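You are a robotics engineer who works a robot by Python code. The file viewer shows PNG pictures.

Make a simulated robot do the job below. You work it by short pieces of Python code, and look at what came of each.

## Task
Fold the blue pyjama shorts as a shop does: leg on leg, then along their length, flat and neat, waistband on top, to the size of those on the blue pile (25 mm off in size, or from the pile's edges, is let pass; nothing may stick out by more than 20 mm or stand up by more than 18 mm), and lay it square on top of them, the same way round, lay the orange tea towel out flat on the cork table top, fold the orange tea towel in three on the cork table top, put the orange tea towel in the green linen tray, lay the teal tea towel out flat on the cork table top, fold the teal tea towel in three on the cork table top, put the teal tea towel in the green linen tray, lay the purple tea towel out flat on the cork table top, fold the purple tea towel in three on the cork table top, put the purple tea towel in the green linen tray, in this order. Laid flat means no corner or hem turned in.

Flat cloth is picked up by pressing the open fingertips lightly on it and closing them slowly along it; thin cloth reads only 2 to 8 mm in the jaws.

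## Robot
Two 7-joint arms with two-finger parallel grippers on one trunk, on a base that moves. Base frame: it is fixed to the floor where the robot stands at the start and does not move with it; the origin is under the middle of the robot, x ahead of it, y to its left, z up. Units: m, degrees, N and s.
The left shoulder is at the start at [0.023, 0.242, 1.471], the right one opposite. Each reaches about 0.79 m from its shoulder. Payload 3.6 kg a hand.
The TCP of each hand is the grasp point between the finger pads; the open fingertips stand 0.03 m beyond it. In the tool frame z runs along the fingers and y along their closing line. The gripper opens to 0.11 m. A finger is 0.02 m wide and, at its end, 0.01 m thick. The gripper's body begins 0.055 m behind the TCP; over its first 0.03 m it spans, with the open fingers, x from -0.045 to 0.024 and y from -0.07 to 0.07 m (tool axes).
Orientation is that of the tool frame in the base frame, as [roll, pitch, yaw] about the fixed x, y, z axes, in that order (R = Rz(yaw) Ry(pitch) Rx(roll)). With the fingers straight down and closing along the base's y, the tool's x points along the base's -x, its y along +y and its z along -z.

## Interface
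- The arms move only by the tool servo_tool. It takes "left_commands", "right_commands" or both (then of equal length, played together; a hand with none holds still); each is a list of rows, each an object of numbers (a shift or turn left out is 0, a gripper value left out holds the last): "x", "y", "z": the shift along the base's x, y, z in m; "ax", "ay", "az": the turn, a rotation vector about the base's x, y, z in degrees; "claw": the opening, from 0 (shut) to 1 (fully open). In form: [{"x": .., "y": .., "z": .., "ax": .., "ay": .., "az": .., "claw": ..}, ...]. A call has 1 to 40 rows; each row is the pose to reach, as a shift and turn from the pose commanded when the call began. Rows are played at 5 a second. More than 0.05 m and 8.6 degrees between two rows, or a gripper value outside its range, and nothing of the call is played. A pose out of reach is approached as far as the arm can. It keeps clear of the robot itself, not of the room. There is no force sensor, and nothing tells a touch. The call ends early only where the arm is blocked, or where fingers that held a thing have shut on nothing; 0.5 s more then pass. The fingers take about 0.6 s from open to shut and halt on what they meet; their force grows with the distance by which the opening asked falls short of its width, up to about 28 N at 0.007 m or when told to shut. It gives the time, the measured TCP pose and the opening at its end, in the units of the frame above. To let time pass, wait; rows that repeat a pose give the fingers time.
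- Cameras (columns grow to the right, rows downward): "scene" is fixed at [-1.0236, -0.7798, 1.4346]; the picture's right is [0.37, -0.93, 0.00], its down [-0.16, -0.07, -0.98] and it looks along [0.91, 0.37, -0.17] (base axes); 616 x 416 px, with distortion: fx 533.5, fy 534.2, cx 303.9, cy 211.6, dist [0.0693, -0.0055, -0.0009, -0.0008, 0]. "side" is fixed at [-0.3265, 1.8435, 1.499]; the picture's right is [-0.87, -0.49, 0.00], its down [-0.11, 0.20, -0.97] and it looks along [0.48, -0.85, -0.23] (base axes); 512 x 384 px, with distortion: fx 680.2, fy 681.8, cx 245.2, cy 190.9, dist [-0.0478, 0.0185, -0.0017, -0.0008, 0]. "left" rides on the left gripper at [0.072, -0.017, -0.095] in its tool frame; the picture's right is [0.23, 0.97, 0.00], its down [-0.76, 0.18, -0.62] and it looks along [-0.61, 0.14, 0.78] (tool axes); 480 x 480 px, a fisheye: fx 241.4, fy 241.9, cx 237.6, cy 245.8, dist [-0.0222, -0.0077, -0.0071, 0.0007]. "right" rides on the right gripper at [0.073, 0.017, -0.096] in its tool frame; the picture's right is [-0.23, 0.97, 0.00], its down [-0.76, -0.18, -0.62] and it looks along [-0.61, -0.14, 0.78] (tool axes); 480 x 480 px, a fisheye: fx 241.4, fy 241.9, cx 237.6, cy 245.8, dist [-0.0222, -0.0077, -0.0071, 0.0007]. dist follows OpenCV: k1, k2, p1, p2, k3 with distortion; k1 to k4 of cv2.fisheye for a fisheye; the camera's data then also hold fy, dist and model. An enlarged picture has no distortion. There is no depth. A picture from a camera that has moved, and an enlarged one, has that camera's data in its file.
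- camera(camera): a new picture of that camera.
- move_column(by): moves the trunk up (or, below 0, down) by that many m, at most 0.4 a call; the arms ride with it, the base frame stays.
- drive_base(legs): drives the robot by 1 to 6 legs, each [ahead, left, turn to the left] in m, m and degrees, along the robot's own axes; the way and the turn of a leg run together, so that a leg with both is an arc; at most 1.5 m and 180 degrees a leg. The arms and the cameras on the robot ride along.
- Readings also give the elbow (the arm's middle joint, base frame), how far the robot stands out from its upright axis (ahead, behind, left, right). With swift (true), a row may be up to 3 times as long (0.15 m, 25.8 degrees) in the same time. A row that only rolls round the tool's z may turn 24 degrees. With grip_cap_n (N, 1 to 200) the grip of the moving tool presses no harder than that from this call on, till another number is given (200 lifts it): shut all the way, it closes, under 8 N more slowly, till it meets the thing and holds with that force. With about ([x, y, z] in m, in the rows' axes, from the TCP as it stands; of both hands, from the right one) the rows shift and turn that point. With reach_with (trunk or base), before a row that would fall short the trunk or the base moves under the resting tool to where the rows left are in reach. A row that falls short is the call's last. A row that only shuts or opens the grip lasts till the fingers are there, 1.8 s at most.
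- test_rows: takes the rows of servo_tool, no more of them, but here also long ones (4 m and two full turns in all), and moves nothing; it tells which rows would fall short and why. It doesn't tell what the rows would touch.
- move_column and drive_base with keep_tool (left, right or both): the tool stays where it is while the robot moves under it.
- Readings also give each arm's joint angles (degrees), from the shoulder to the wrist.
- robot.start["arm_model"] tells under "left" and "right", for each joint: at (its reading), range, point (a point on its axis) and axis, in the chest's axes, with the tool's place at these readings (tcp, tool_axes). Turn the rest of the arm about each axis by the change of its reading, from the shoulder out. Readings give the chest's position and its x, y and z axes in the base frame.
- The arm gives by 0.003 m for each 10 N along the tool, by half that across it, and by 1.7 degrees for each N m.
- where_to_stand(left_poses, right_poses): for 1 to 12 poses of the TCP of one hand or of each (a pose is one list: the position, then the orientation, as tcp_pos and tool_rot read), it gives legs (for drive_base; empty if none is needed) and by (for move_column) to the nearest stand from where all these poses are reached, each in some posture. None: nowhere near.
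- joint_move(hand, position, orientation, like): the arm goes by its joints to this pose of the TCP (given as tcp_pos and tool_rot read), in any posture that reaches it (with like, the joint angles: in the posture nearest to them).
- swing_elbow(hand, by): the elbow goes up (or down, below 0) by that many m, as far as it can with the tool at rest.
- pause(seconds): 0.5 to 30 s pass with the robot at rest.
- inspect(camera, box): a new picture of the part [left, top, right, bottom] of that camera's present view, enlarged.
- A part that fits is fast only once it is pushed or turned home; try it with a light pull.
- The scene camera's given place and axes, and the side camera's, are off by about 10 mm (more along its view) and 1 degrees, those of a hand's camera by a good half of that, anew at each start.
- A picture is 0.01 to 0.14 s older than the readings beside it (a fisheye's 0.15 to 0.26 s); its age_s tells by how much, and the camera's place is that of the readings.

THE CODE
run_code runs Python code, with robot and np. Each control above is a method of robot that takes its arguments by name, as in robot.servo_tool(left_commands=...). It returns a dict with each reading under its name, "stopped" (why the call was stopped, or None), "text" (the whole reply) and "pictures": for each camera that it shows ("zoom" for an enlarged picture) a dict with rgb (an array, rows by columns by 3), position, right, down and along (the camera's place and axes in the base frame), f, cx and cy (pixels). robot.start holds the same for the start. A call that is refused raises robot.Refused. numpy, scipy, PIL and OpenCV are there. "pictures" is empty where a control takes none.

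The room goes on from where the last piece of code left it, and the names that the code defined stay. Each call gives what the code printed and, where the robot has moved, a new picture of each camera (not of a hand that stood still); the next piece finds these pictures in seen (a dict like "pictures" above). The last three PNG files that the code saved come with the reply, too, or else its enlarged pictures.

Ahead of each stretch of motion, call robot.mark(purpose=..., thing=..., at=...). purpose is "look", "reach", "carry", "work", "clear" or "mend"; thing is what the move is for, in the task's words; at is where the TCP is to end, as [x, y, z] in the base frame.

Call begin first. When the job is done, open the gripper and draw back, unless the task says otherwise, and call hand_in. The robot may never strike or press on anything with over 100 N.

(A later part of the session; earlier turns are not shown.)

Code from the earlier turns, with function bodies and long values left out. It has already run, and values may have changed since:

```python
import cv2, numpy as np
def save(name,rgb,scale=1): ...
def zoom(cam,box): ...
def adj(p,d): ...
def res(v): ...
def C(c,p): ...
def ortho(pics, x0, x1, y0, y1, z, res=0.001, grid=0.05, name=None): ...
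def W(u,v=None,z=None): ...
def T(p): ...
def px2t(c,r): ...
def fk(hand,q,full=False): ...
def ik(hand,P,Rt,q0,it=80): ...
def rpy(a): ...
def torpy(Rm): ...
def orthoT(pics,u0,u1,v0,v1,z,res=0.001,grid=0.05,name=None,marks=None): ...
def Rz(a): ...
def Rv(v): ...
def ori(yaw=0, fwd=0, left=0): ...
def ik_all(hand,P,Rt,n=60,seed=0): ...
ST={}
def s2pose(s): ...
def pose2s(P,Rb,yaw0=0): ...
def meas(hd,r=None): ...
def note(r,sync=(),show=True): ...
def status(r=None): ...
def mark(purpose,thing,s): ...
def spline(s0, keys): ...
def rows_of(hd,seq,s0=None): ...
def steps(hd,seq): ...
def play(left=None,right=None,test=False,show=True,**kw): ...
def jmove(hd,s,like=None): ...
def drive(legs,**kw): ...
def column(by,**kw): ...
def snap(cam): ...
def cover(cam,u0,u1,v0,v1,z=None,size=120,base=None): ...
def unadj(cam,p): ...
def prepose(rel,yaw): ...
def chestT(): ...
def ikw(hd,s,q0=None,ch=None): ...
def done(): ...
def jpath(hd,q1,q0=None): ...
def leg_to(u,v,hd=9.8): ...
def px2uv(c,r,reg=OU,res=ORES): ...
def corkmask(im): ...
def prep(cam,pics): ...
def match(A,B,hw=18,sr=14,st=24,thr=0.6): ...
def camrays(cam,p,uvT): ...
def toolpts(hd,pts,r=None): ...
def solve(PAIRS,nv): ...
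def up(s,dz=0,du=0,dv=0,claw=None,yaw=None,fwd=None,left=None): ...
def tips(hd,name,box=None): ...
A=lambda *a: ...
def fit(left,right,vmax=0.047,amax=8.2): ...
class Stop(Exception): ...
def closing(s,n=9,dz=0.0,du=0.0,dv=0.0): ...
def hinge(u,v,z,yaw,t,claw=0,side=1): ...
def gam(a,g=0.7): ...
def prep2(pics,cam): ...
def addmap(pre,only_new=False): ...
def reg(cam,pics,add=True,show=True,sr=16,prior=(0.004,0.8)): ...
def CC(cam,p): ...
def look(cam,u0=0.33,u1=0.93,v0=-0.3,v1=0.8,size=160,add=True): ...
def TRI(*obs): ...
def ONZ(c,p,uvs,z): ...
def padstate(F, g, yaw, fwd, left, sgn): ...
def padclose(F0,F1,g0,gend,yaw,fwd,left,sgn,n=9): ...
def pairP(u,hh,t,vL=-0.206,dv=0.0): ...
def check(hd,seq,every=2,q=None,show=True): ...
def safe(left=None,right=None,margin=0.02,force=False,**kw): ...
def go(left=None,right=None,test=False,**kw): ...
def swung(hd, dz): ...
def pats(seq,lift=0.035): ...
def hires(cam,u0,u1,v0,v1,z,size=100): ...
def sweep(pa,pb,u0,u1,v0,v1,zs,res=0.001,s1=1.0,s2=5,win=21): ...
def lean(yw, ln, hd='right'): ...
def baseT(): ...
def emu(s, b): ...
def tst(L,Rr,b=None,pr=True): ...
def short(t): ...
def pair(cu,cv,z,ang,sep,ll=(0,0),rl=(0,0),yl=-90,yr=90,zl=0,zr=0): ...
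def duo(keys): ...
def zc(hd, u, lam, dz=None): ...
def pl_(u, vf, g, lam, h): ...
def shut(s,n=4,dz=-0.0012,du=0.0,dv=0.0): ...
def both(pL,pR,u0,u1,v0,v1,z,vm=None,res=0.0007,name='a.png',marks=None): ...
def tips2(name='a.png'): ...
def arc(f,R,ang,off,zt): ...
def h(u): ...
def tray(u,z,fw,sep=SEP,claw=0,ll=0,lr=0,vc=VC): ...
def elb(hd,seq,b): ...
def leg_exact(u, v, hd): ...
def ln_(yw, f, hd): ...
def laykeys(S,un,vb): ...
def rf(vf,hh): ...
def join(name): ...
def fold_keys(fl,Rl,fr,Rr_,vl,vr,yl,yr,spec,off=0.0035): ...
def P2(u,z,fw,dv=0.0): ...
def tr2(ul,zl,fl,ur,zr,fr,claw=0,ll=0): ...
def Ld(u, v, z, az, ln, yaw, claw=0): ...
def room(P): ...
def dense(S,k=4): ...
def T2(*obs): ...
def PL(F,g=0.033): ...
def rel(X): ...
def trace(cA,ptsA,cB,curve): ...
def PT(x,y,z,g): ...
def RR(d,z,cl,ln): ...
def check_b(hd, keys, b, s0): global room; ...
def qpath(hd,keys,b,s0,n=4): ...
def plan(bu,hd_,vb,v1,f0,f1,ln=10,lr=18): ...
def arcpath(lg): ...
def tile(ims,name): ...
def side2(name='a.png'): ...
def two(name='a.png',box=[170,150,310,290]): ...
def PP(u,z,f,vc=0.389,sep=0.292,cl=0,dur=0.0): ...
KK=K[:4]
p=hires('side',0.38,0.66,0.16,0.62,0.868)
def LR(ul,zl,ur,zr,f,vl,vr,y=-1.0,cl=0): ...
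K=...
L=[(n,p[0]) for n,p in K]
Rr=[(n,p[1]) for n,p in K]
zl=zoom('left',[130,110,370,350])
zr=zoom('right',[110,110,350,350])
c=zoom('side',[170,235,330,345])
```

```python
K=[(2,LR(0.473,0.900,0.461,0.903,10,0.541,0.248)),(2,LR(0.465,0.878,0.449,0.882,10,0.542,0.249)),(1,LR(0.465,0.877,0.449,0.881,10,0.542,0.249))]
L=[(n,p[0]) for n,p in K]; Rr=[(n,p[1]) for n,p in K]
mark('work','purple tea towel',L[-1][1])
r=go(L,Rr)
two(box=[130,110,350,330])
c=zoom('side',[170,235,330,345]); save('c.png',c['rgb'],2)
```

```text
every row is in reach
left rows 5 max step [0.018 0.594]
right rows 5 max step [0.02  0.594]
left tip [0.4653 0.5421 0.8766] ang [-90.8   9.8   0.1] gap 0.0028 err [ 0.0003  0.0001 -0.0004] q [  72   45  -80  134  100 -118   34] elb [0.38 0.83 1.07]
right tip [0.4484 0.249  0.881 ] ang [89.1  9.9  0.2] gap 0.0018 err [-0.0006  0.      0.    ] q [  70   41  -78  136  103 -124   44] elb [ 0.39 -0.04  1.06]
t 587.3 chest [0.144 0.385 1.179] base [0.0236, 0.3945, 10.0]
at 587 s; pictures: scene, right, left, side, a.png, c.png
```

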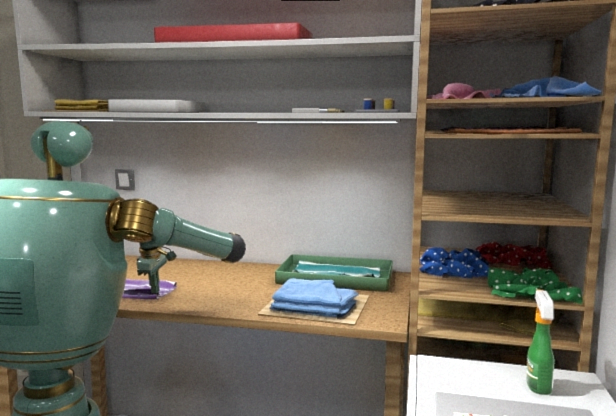

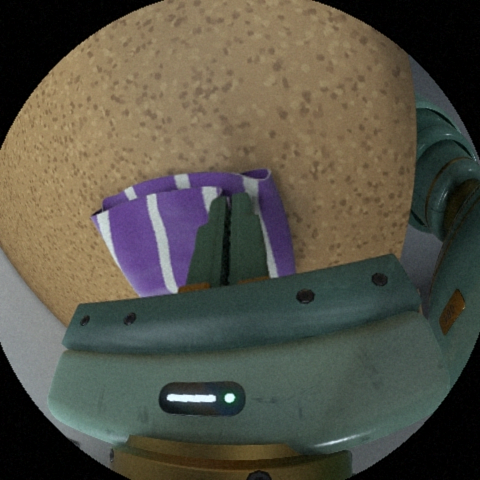

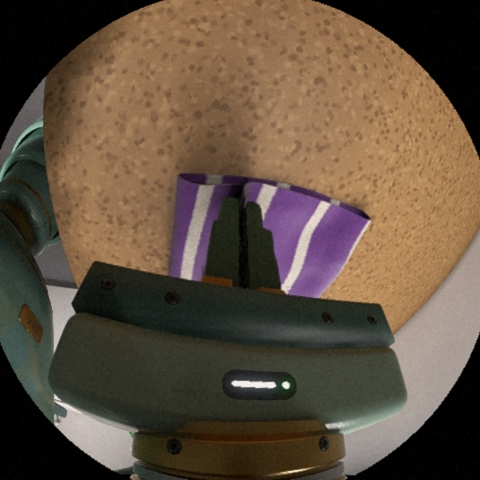

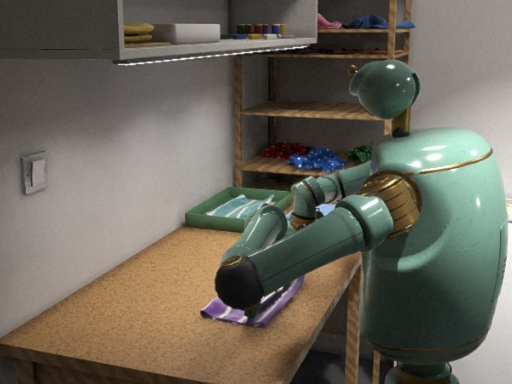

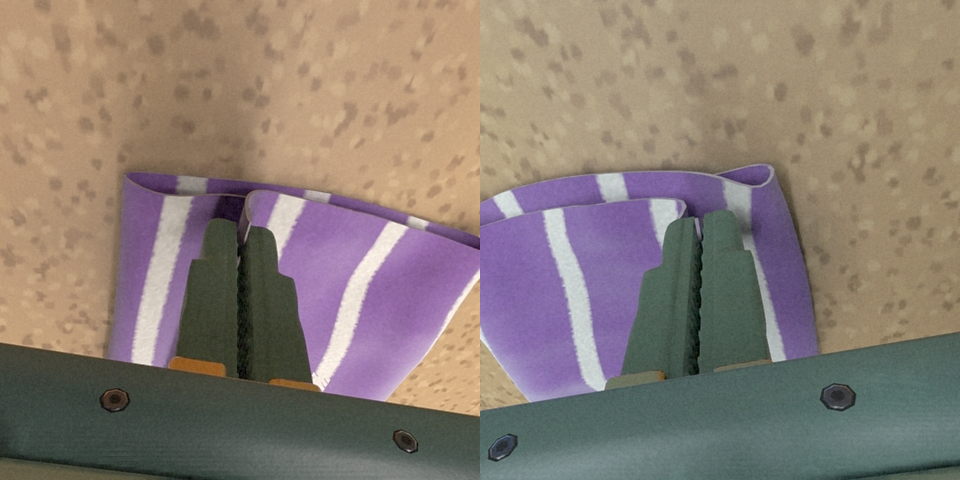

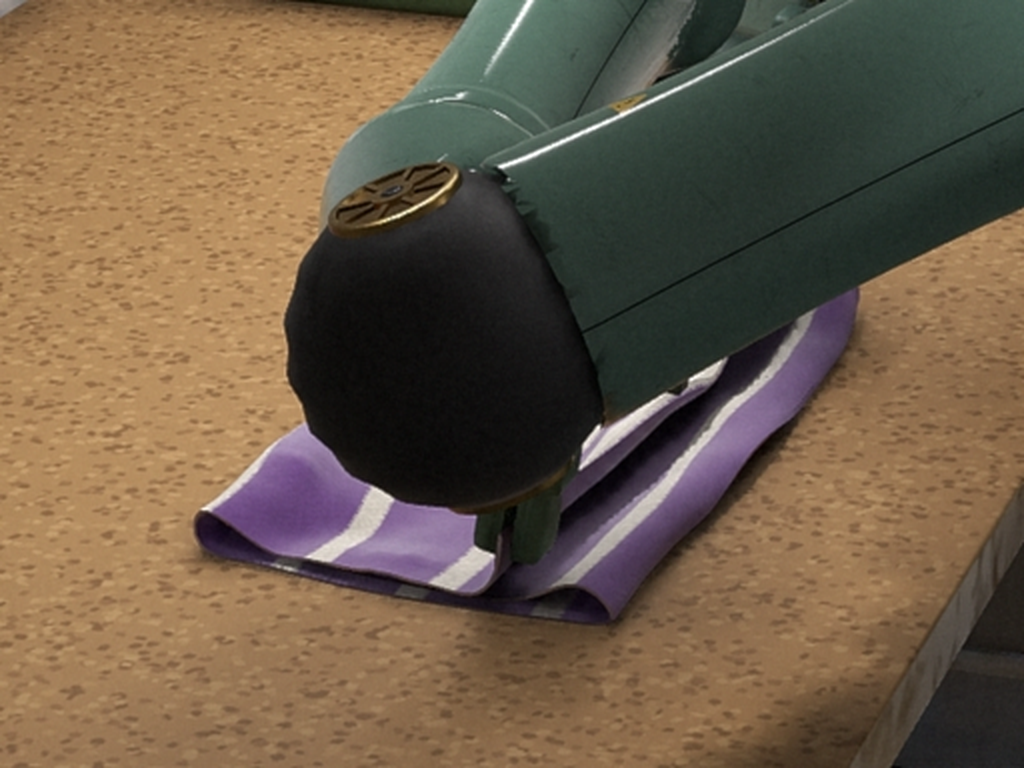

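```python
K=[(3,LR(0.447,0.880,0.433,0.884,8,0.542,0.249,cl=0.28)),(3,LR(0.422,0.889,0.410,0.892,3,0.541,0.250,cl=0.30)),(3,LR(0.412,0.935,0.406,0.938,1,0.530,0.262,y=0,cl=0.42))]
L=[(n,p[0]) for n,p in K]; Rr=[(n,p[1]) for n,p in K]
mark('clear','purple tea towel',L[-1][1])
r=go(L,Rr)
zl=zoom('left',[170,90,410,330]); zr=zoom('right',[70,90,310,330])
orthoT([zl],0.38,0.62,0.45,0.59,0.870,res=0.0003,grid=0.01,name='t1.png'); orthoT([zr],0.38,0.62,0.19,0.33,0.873,res=0.0003,grid=0.01,name='t2.png')
side2()
c=zoom('side',[170,235,330,345]); save('c.png',c['rgb'],2)
```

```text
every row is in reach
left rows 9 max step [0.02  1.984]
right rows 9 max step [0.02  1.984]
left tip [0.4122 0.5302 0.9344] ang [-90.1   1.1  -0.2] gap 0.0468 err [ 0.0002  0.0002 -0.0006] q [  85   43  -81  139  123 -120   46] elb [0.4  0.82 1.12]
right tip [0.4063 0.262  0.9375] ang [90.1  1.2 -0.1] gap 0.0458 err [ 0.0003  0.     -0.0005] q [  84   38  -79  139  125 -125   53] elb [ 0.42 -0.02  1.11]
t 589.6 chest [0.144 0.385 1.179] base [0.0236, 0.3945, 10.0]
at 590 s; pictures: scene, right, left, side, t2.png, a.png, c.png
```

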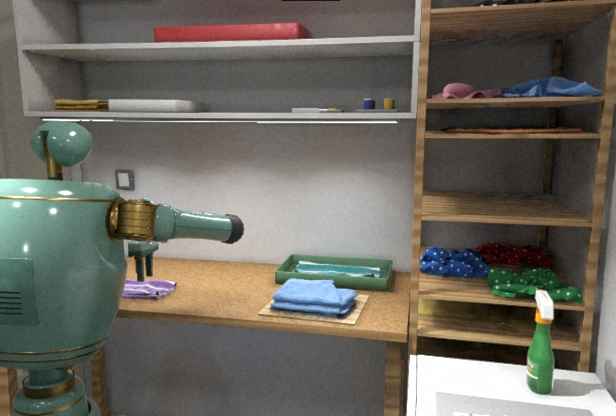

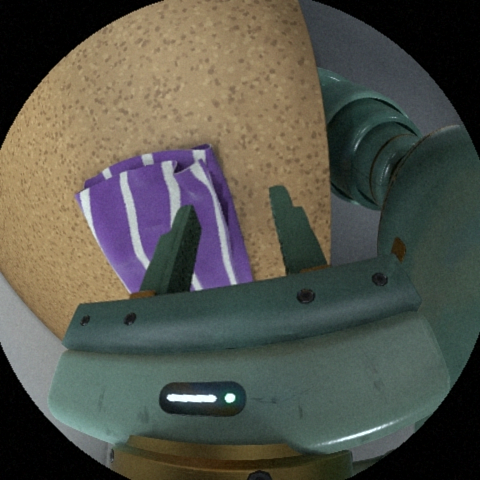

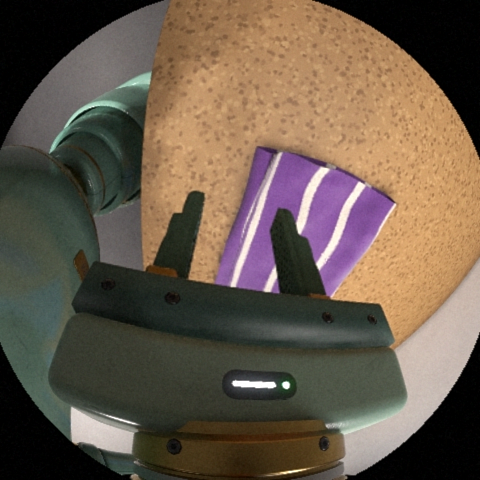

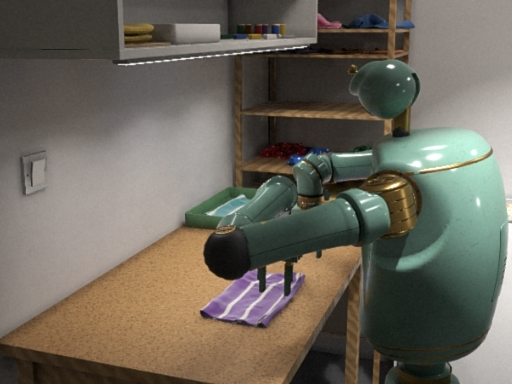

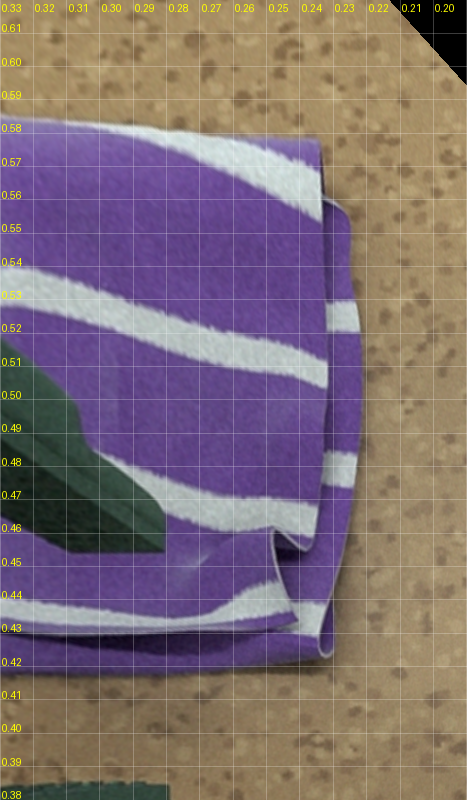

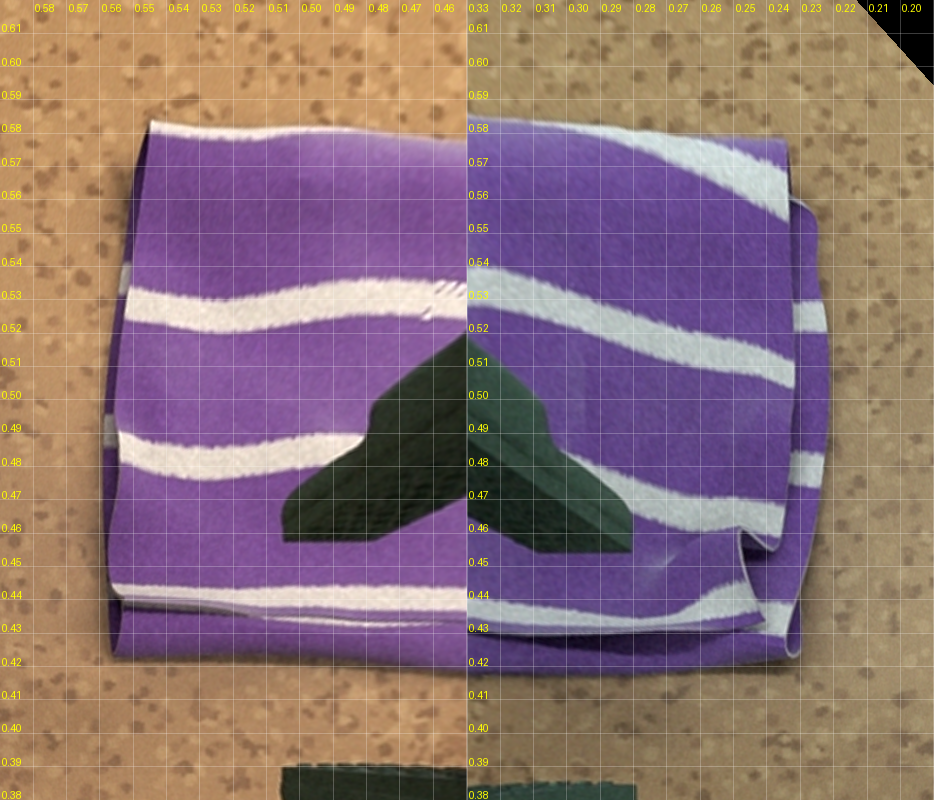

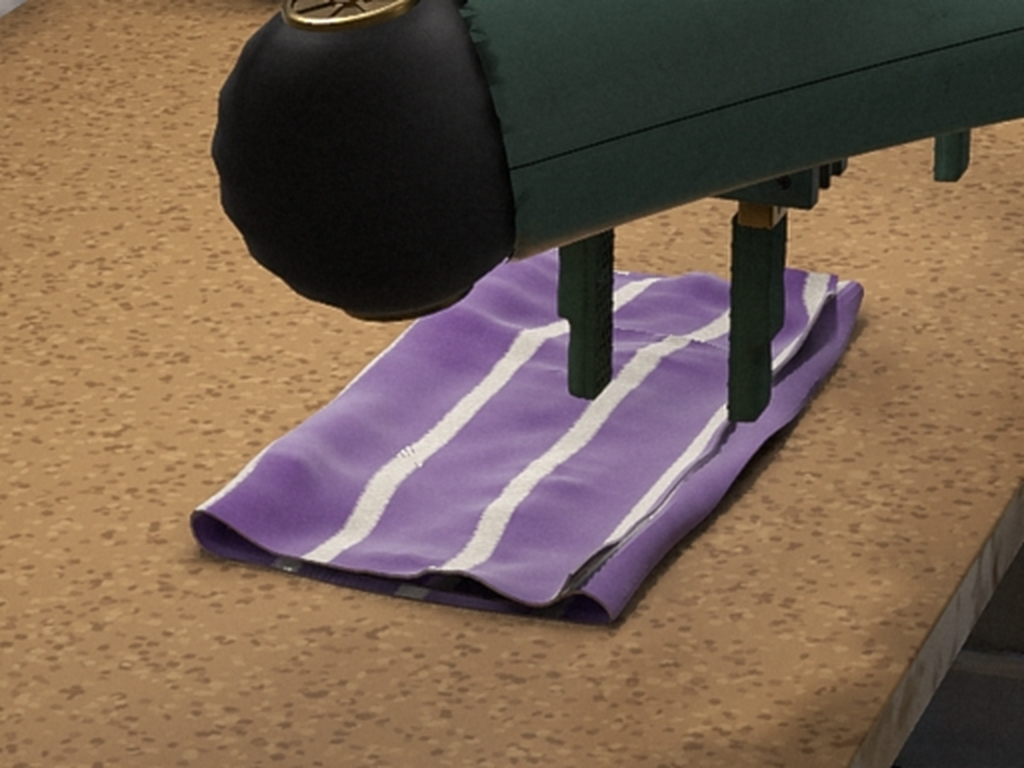

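```python
a=zoom('right',[140,125,240,225]); save('a.png',gam(a['rgb']),2)
b=zoom('scene',[110,265,190,315]); save('b.png',b['rgb'],2)
c=zoom('side',[245,250,320,306]); save('c.png',c['rgb'],2)
```

```text
at 590 s; pictures: a.png, b.png, c.png
```

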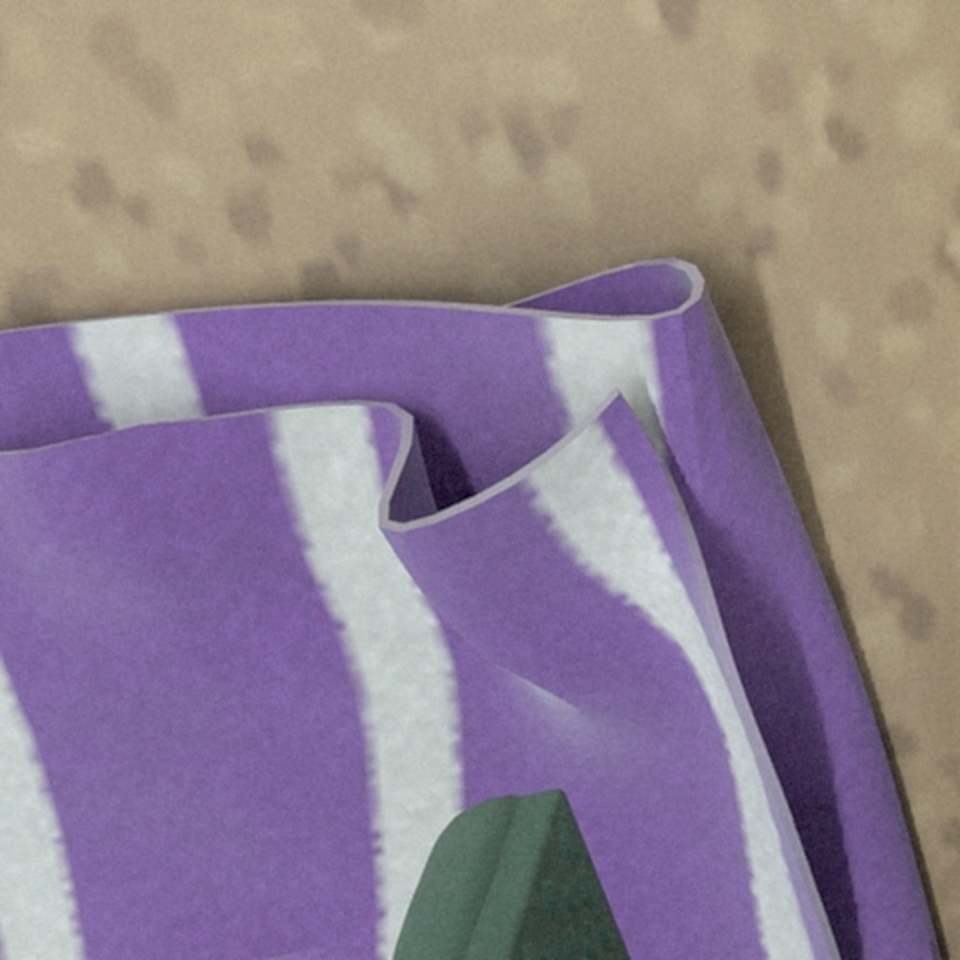

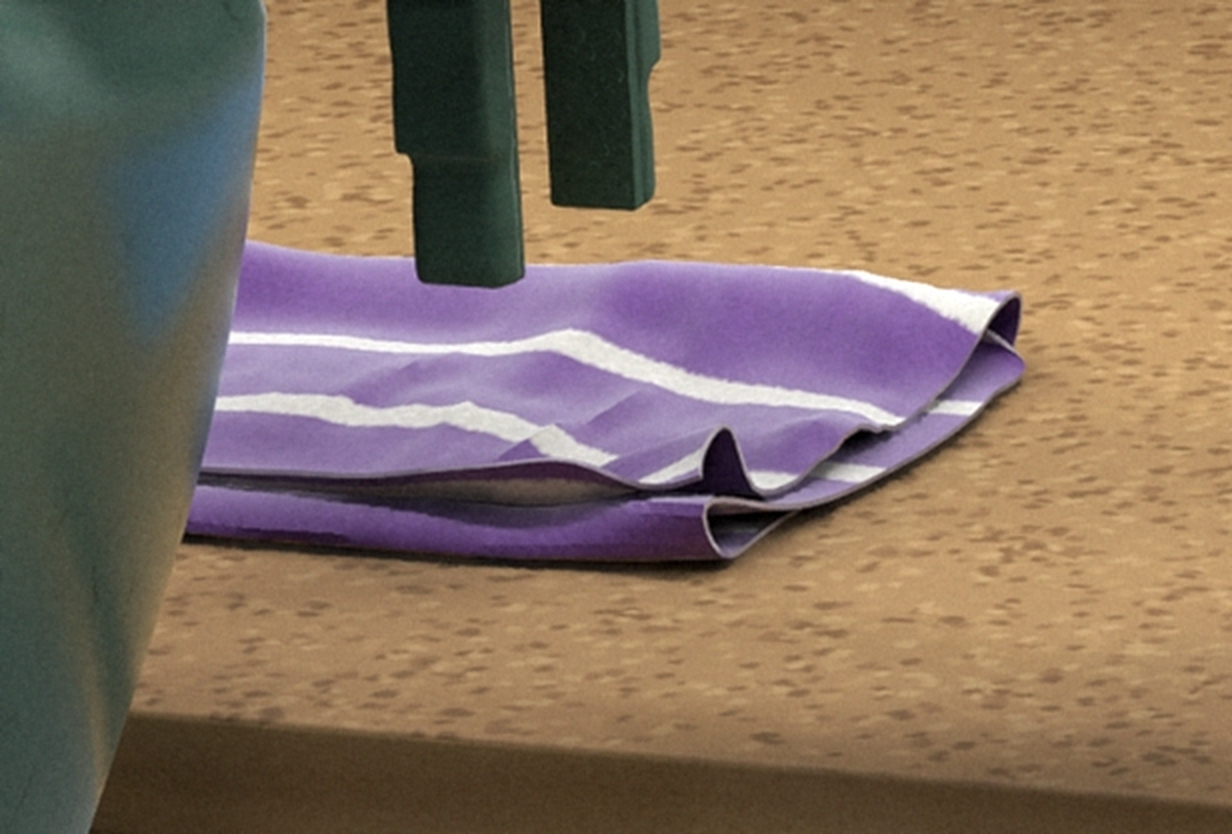

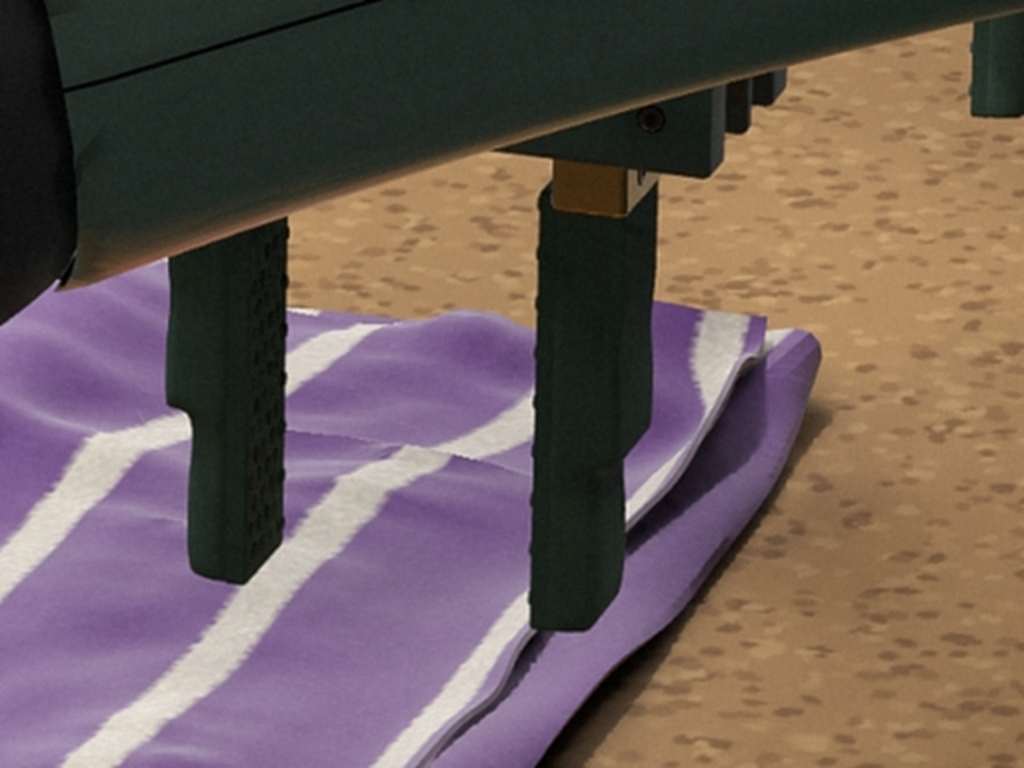

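```python
Rr=[(3,A(0.411,0.253,0.890,90,1.5,0,0.42)),(2,A(0.411,0.253,0.8715,90,1.5,0,0.42)),(3,A(0.396,0.251,0.8712,90,1.5,0,0.42)),(2,A(0.398,0.254,0.895,90,1.8,0,0.43)),(3,A(0.432,0.276,0.902,90,2.5,0,0.46))]
L=[(6,A(0.428,0.519,0.912,-90,2,0,0.46)),(7,A(0.435,0.516,0.899,-90,2.5,0,0.46))]
mark('work','purple tea towel',Rr[2][1])
r=go(L,Rr)
zl=zoom('left',[150,110,390,350]); zr=zoom('right',[90,110,330,350])
orthoT([zl],0.38,0.62,0.45,0.59,0.870,res=0.0003,grid=0.01,name='t1.png'); orthoT([zr],0.38,0.62,0.19,0.33,0.873,res=0.0003,grid=0.01,name='t2.png')
side2()
b=zoom('scene',[110,265,190,315]); save('b.png',b['rgb'],2)
```

```text
every row is in reach
left rows 13 max step [0.006 0.195]
right rows 13 max step [0.019 0.278]
left tip [0.4353 0.5166 0.8988] ang [-90.1   2.5  -0.3] gap 0.0496 err [ 0.0003  0.0006 -0.0002] q [  78   40  -81  134  114 -120   42] elb [0.4  0.8  1.09]
right tip [0.4321 0.2764 0.9021] ang [90.3  2.4  0.1] gap 0.0488 err [0.0001 0.0004 0.0001] q [  77   35  -80  133  116 -124   48] elb [ 0.42 -0.01  1.08]
t 592.7 chest [0.144 0.385 1.179] base [0.0236, 0.3945, 10.0]
at 593 s; pictures: scene, right, left, side, t2.png, a.png, b.png
```

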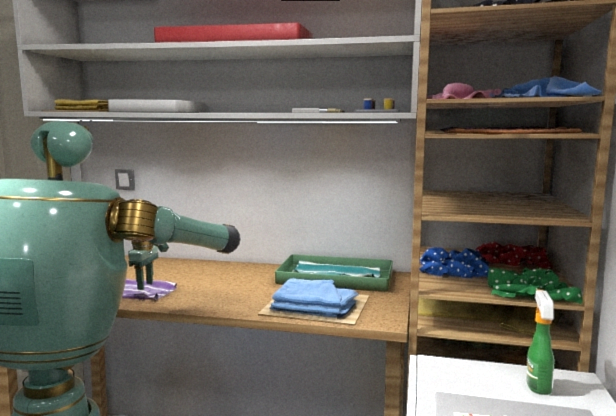

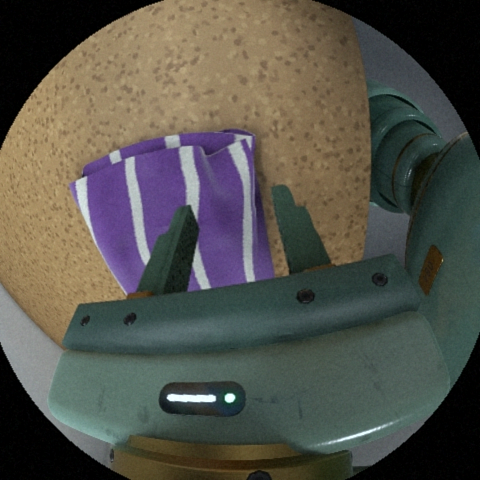

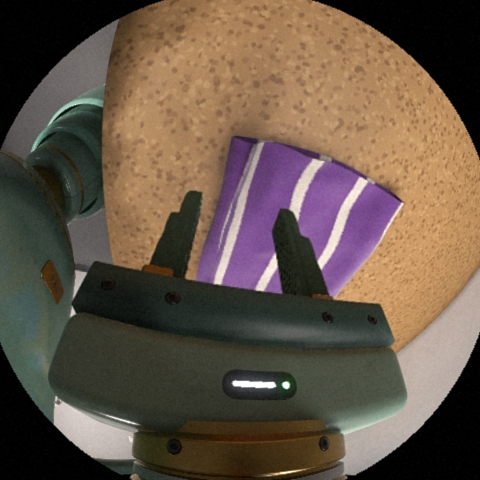

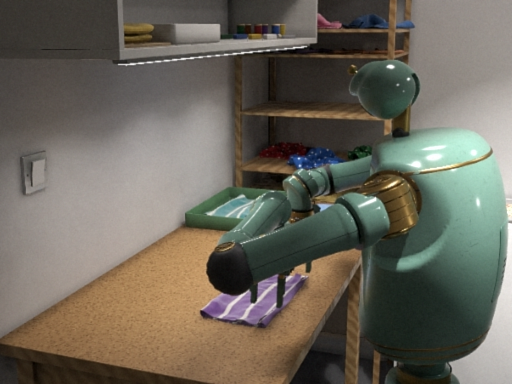

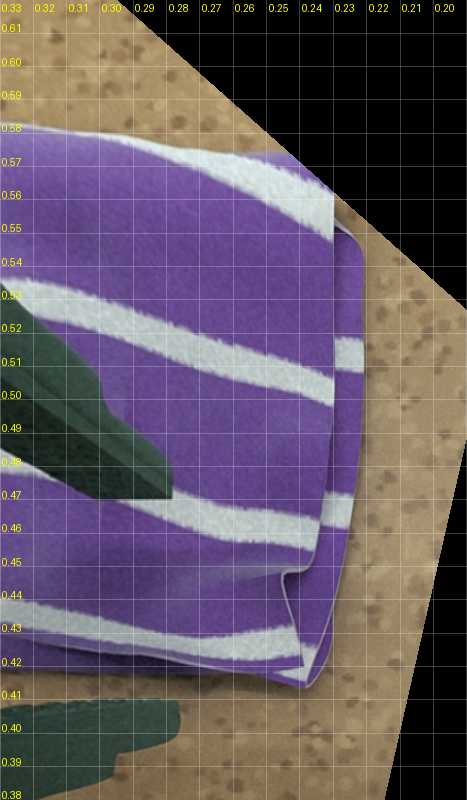

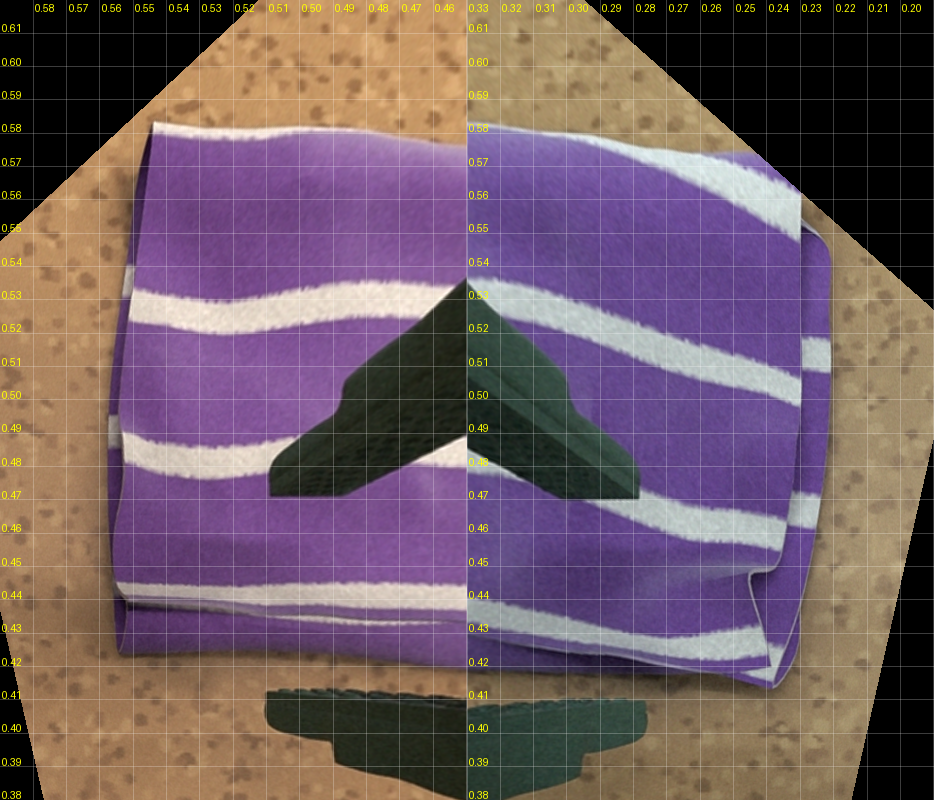

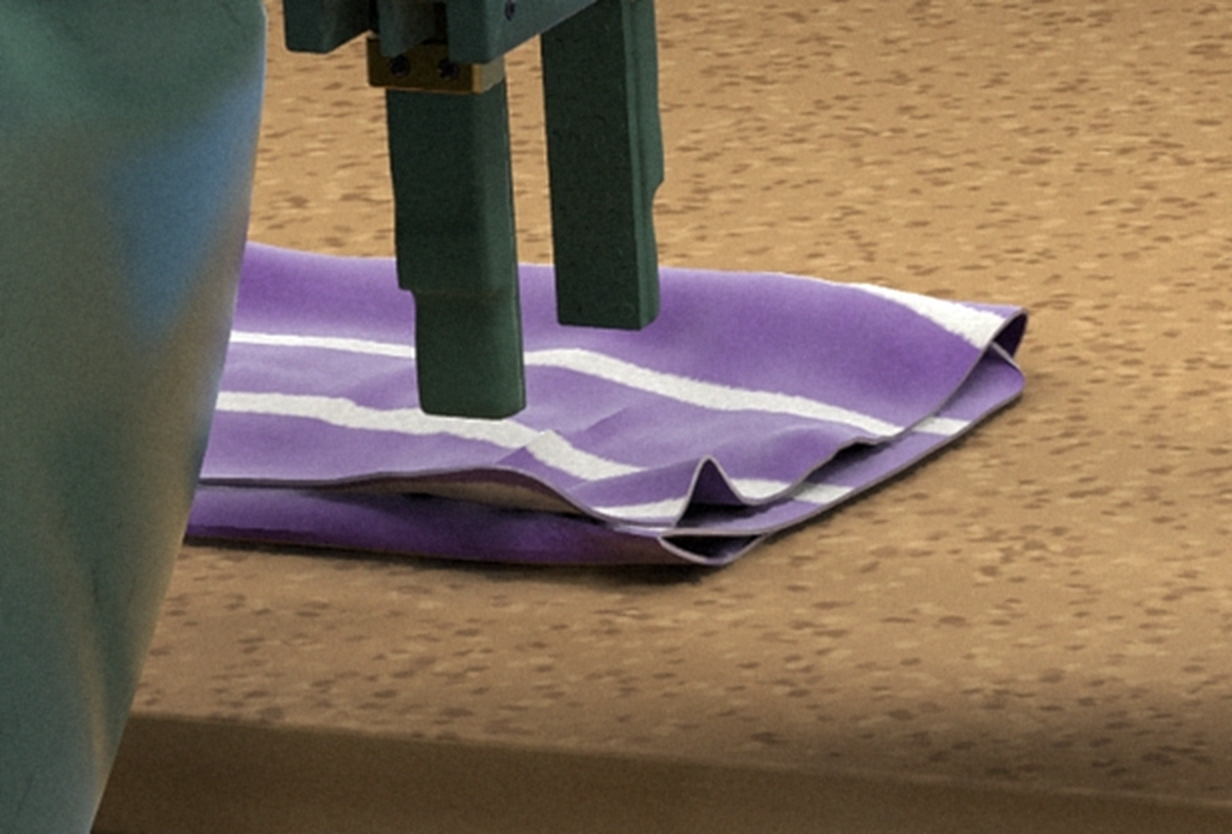

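```python
L=[(3,A(0.438,0.516,0.8630,-90,2.5,0,0.46)),(1,A(0.438,0.516,0.8614,-90,2.5,0,0.46))]
Rr=[(3,A(0.431,0.276,0.8650,90,2.5,0,0.46)),(1,A(0.431,0.276,0.8634,90,2.5,0,0.46))]
mark('reach','purple tea towel',L[-1][1])
r=go(L,Rr); two(box=[150,130,330,310]);
```

```text
every row is in reach
left rows 4 max step [0.015 0.   ]
right rows 4 max step [0.015 0.   ]
left tip [0.4376 0.5162 0.8616] ang [-90.2   2.4  -0.2] gap 0.0496 err [-0.0004  0.0002  0.0002] q [  71   39  -82  131  106 -118   38] elb [0.39 0.8  1.06]
right tip [0.4313 0.2759 0.8647] ang [90.2  2.6  0.1] gap 0.0488 err [ 0.0003 -0.0001  0.0013] q [  69   35  -80  131  108 -124   44] elb [ 0.4  -0.01  1.05]
t 593.7 chest [0.143 0.385 1.179] base [0.0236, 0.3945, 10.0]
at 594 s; pictures: scene, right, left, side, a.png
```

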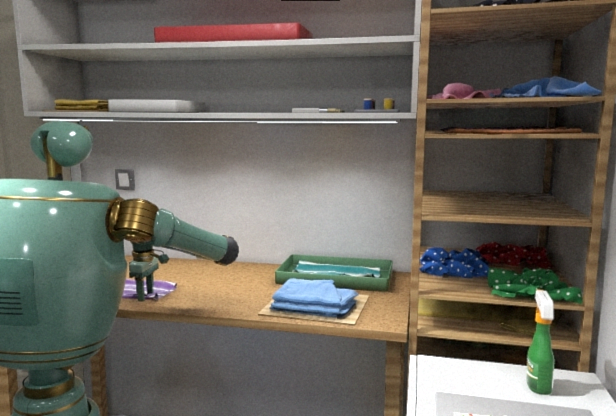

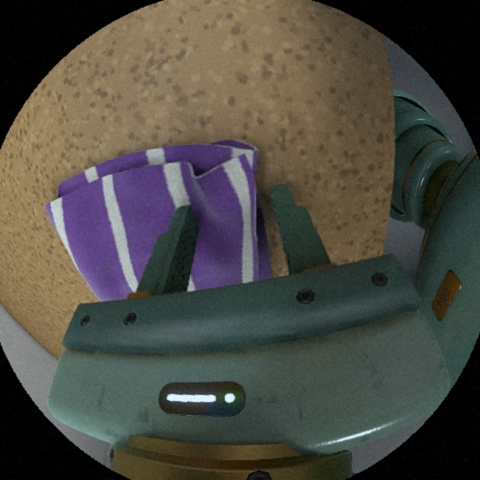

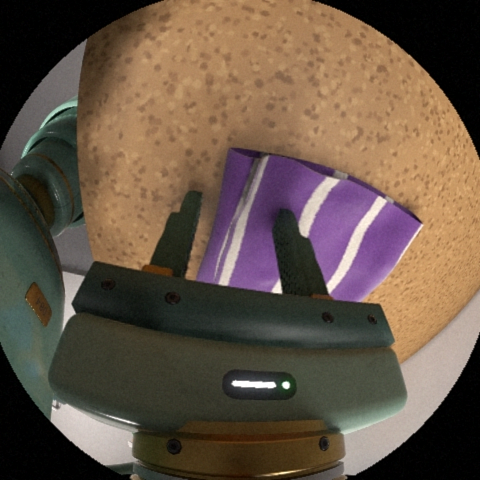

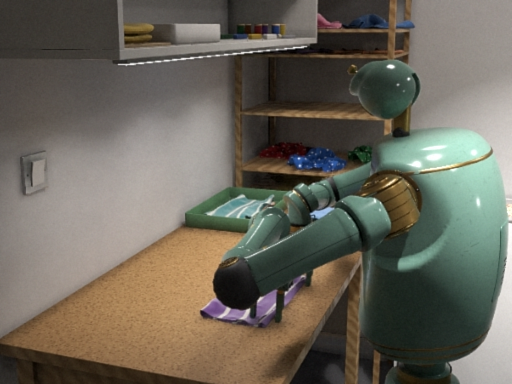

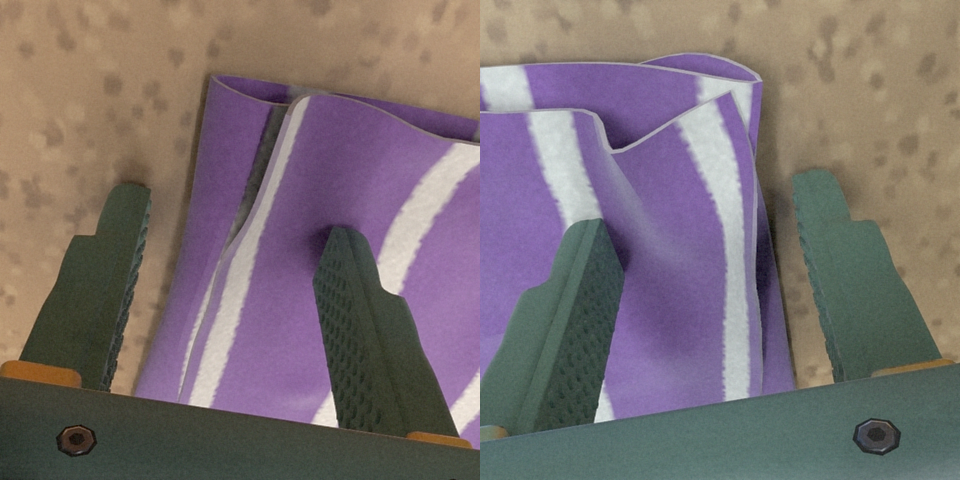

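```python
mark('reach','purple tea towel',up(ST['left'],du=0.02))
try:
    r=safe(shut(ST['left'],3,dz=-0.0014,du=0.02),shut(ST['right'],3,dz=-0.0007,du=0.02))
except Exception as e: print('EXC',repr(e))
two(box=[150,130,330,310]); print(ST)
```

```text
every row is in reach
left rows 5 max step [0.007 0.   ]
right rows 5 max step [0.007 0.   ]
left tip [0.458  0.5156 0.8624] ang [-89.8   2.5  -0.1] gap 0.0034 err [ 0.     -0.0004  0.0024] q [  72   38  -80  127  106 -118   35] elb [0.4  0.8  1.06]
right tip [0.4498 0.2764 0.8652] ang [89.8  2.4  0.2] gap 0.007 err [-0.0012  0.0004  0.0025] q [  70   35  -78  127  108 -123   41] elb [ 0.41 -0.01  1.05]
t 599.9 chest [0.143 0.386 1.179] base [0.0236, 0.3945, 10.0]
{'left': array([  0.458,   0.516,   0.86 , -90.   ,   2.5  ,   0.   ,   0.   ]), 'right': array([ 0.451 ,  0.276 ,  0.8627, 90.    ,  2.5   ,  0.    ,  0.    ])}
at 600 s; pictures: scene, right, left, side, a.png
```

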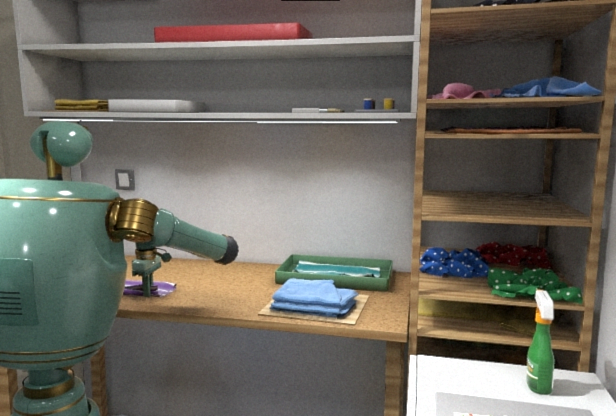

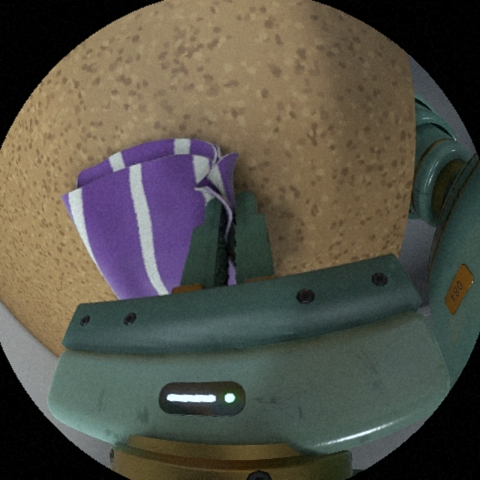

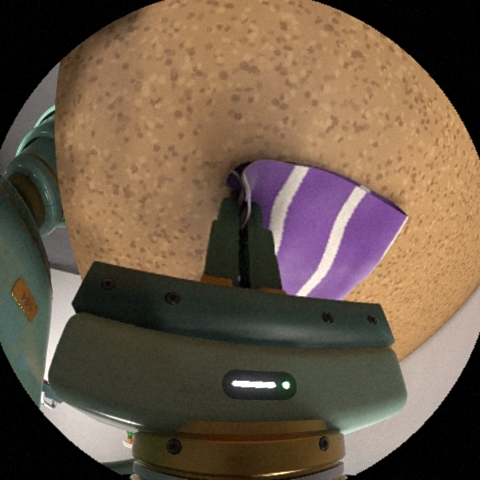

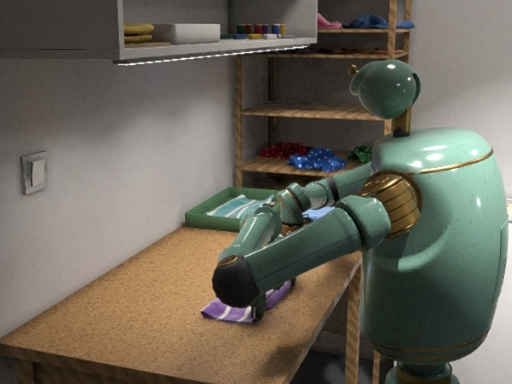

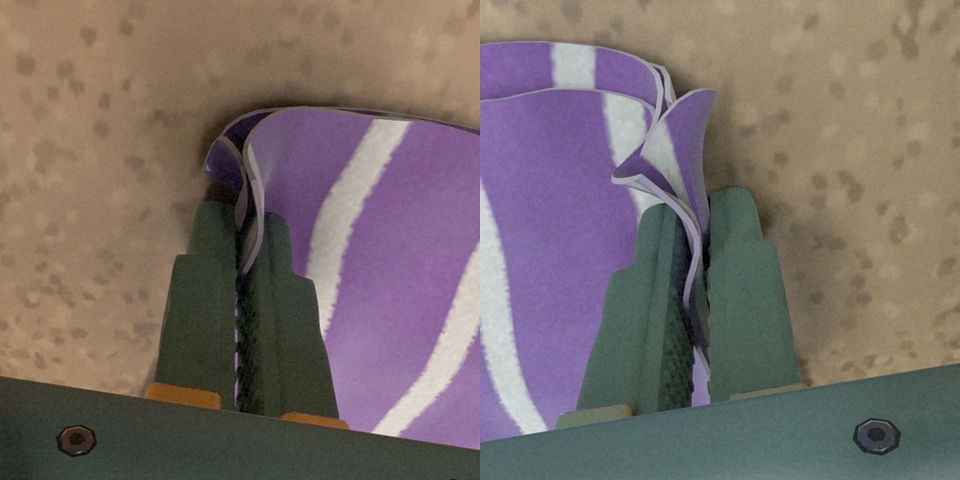

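```python
L=[(4,up(ST['left'],dz=0.047,du=0.014,fwd=4))]; Rr=[(4,up(ST['right'],dz=0.047,du=0.018,fwd=4))]
mark('carry','purple tea towel',L[-1][1])
r=go(L,Rr); two(box=[130,110,350,330])
c=zoom('side',[180,250,320,345]); save('c.png',c['rgb'],2)
b=zoom('scene',[110,255,200,315]); save('b.png',b['rgb'],2)
```

```text
every row is in reach
left rows 4 max step [0.015 0.469]
right rows 4 max step [0.016 0.469]
left tip [0.4722 0.5161 0.9068] ang [-90.2   4.1   0.1] gap 0.0032 err [ 0.0002  0.0001 -0.0002] q [  80   38  -80  128  114 -120   37] elb [0.41 0.8  1.1 ]
right tip [0.4691 0.2759 0.9097] ang [89.8  3.9  0.2] gap 0.0044 err [ 0.0001 -0.0001 -0.    ] q [  77   34  -76  127  116 -126   43] elb [ 0.42 -0.01  1.08]
t 601.3 chest [0.143 0.385 1.18 ] base [0.0236, 0.3945, 10.0]
at 601 s; pictures: scene, right, left, side, a.png, c.png, b.png
```

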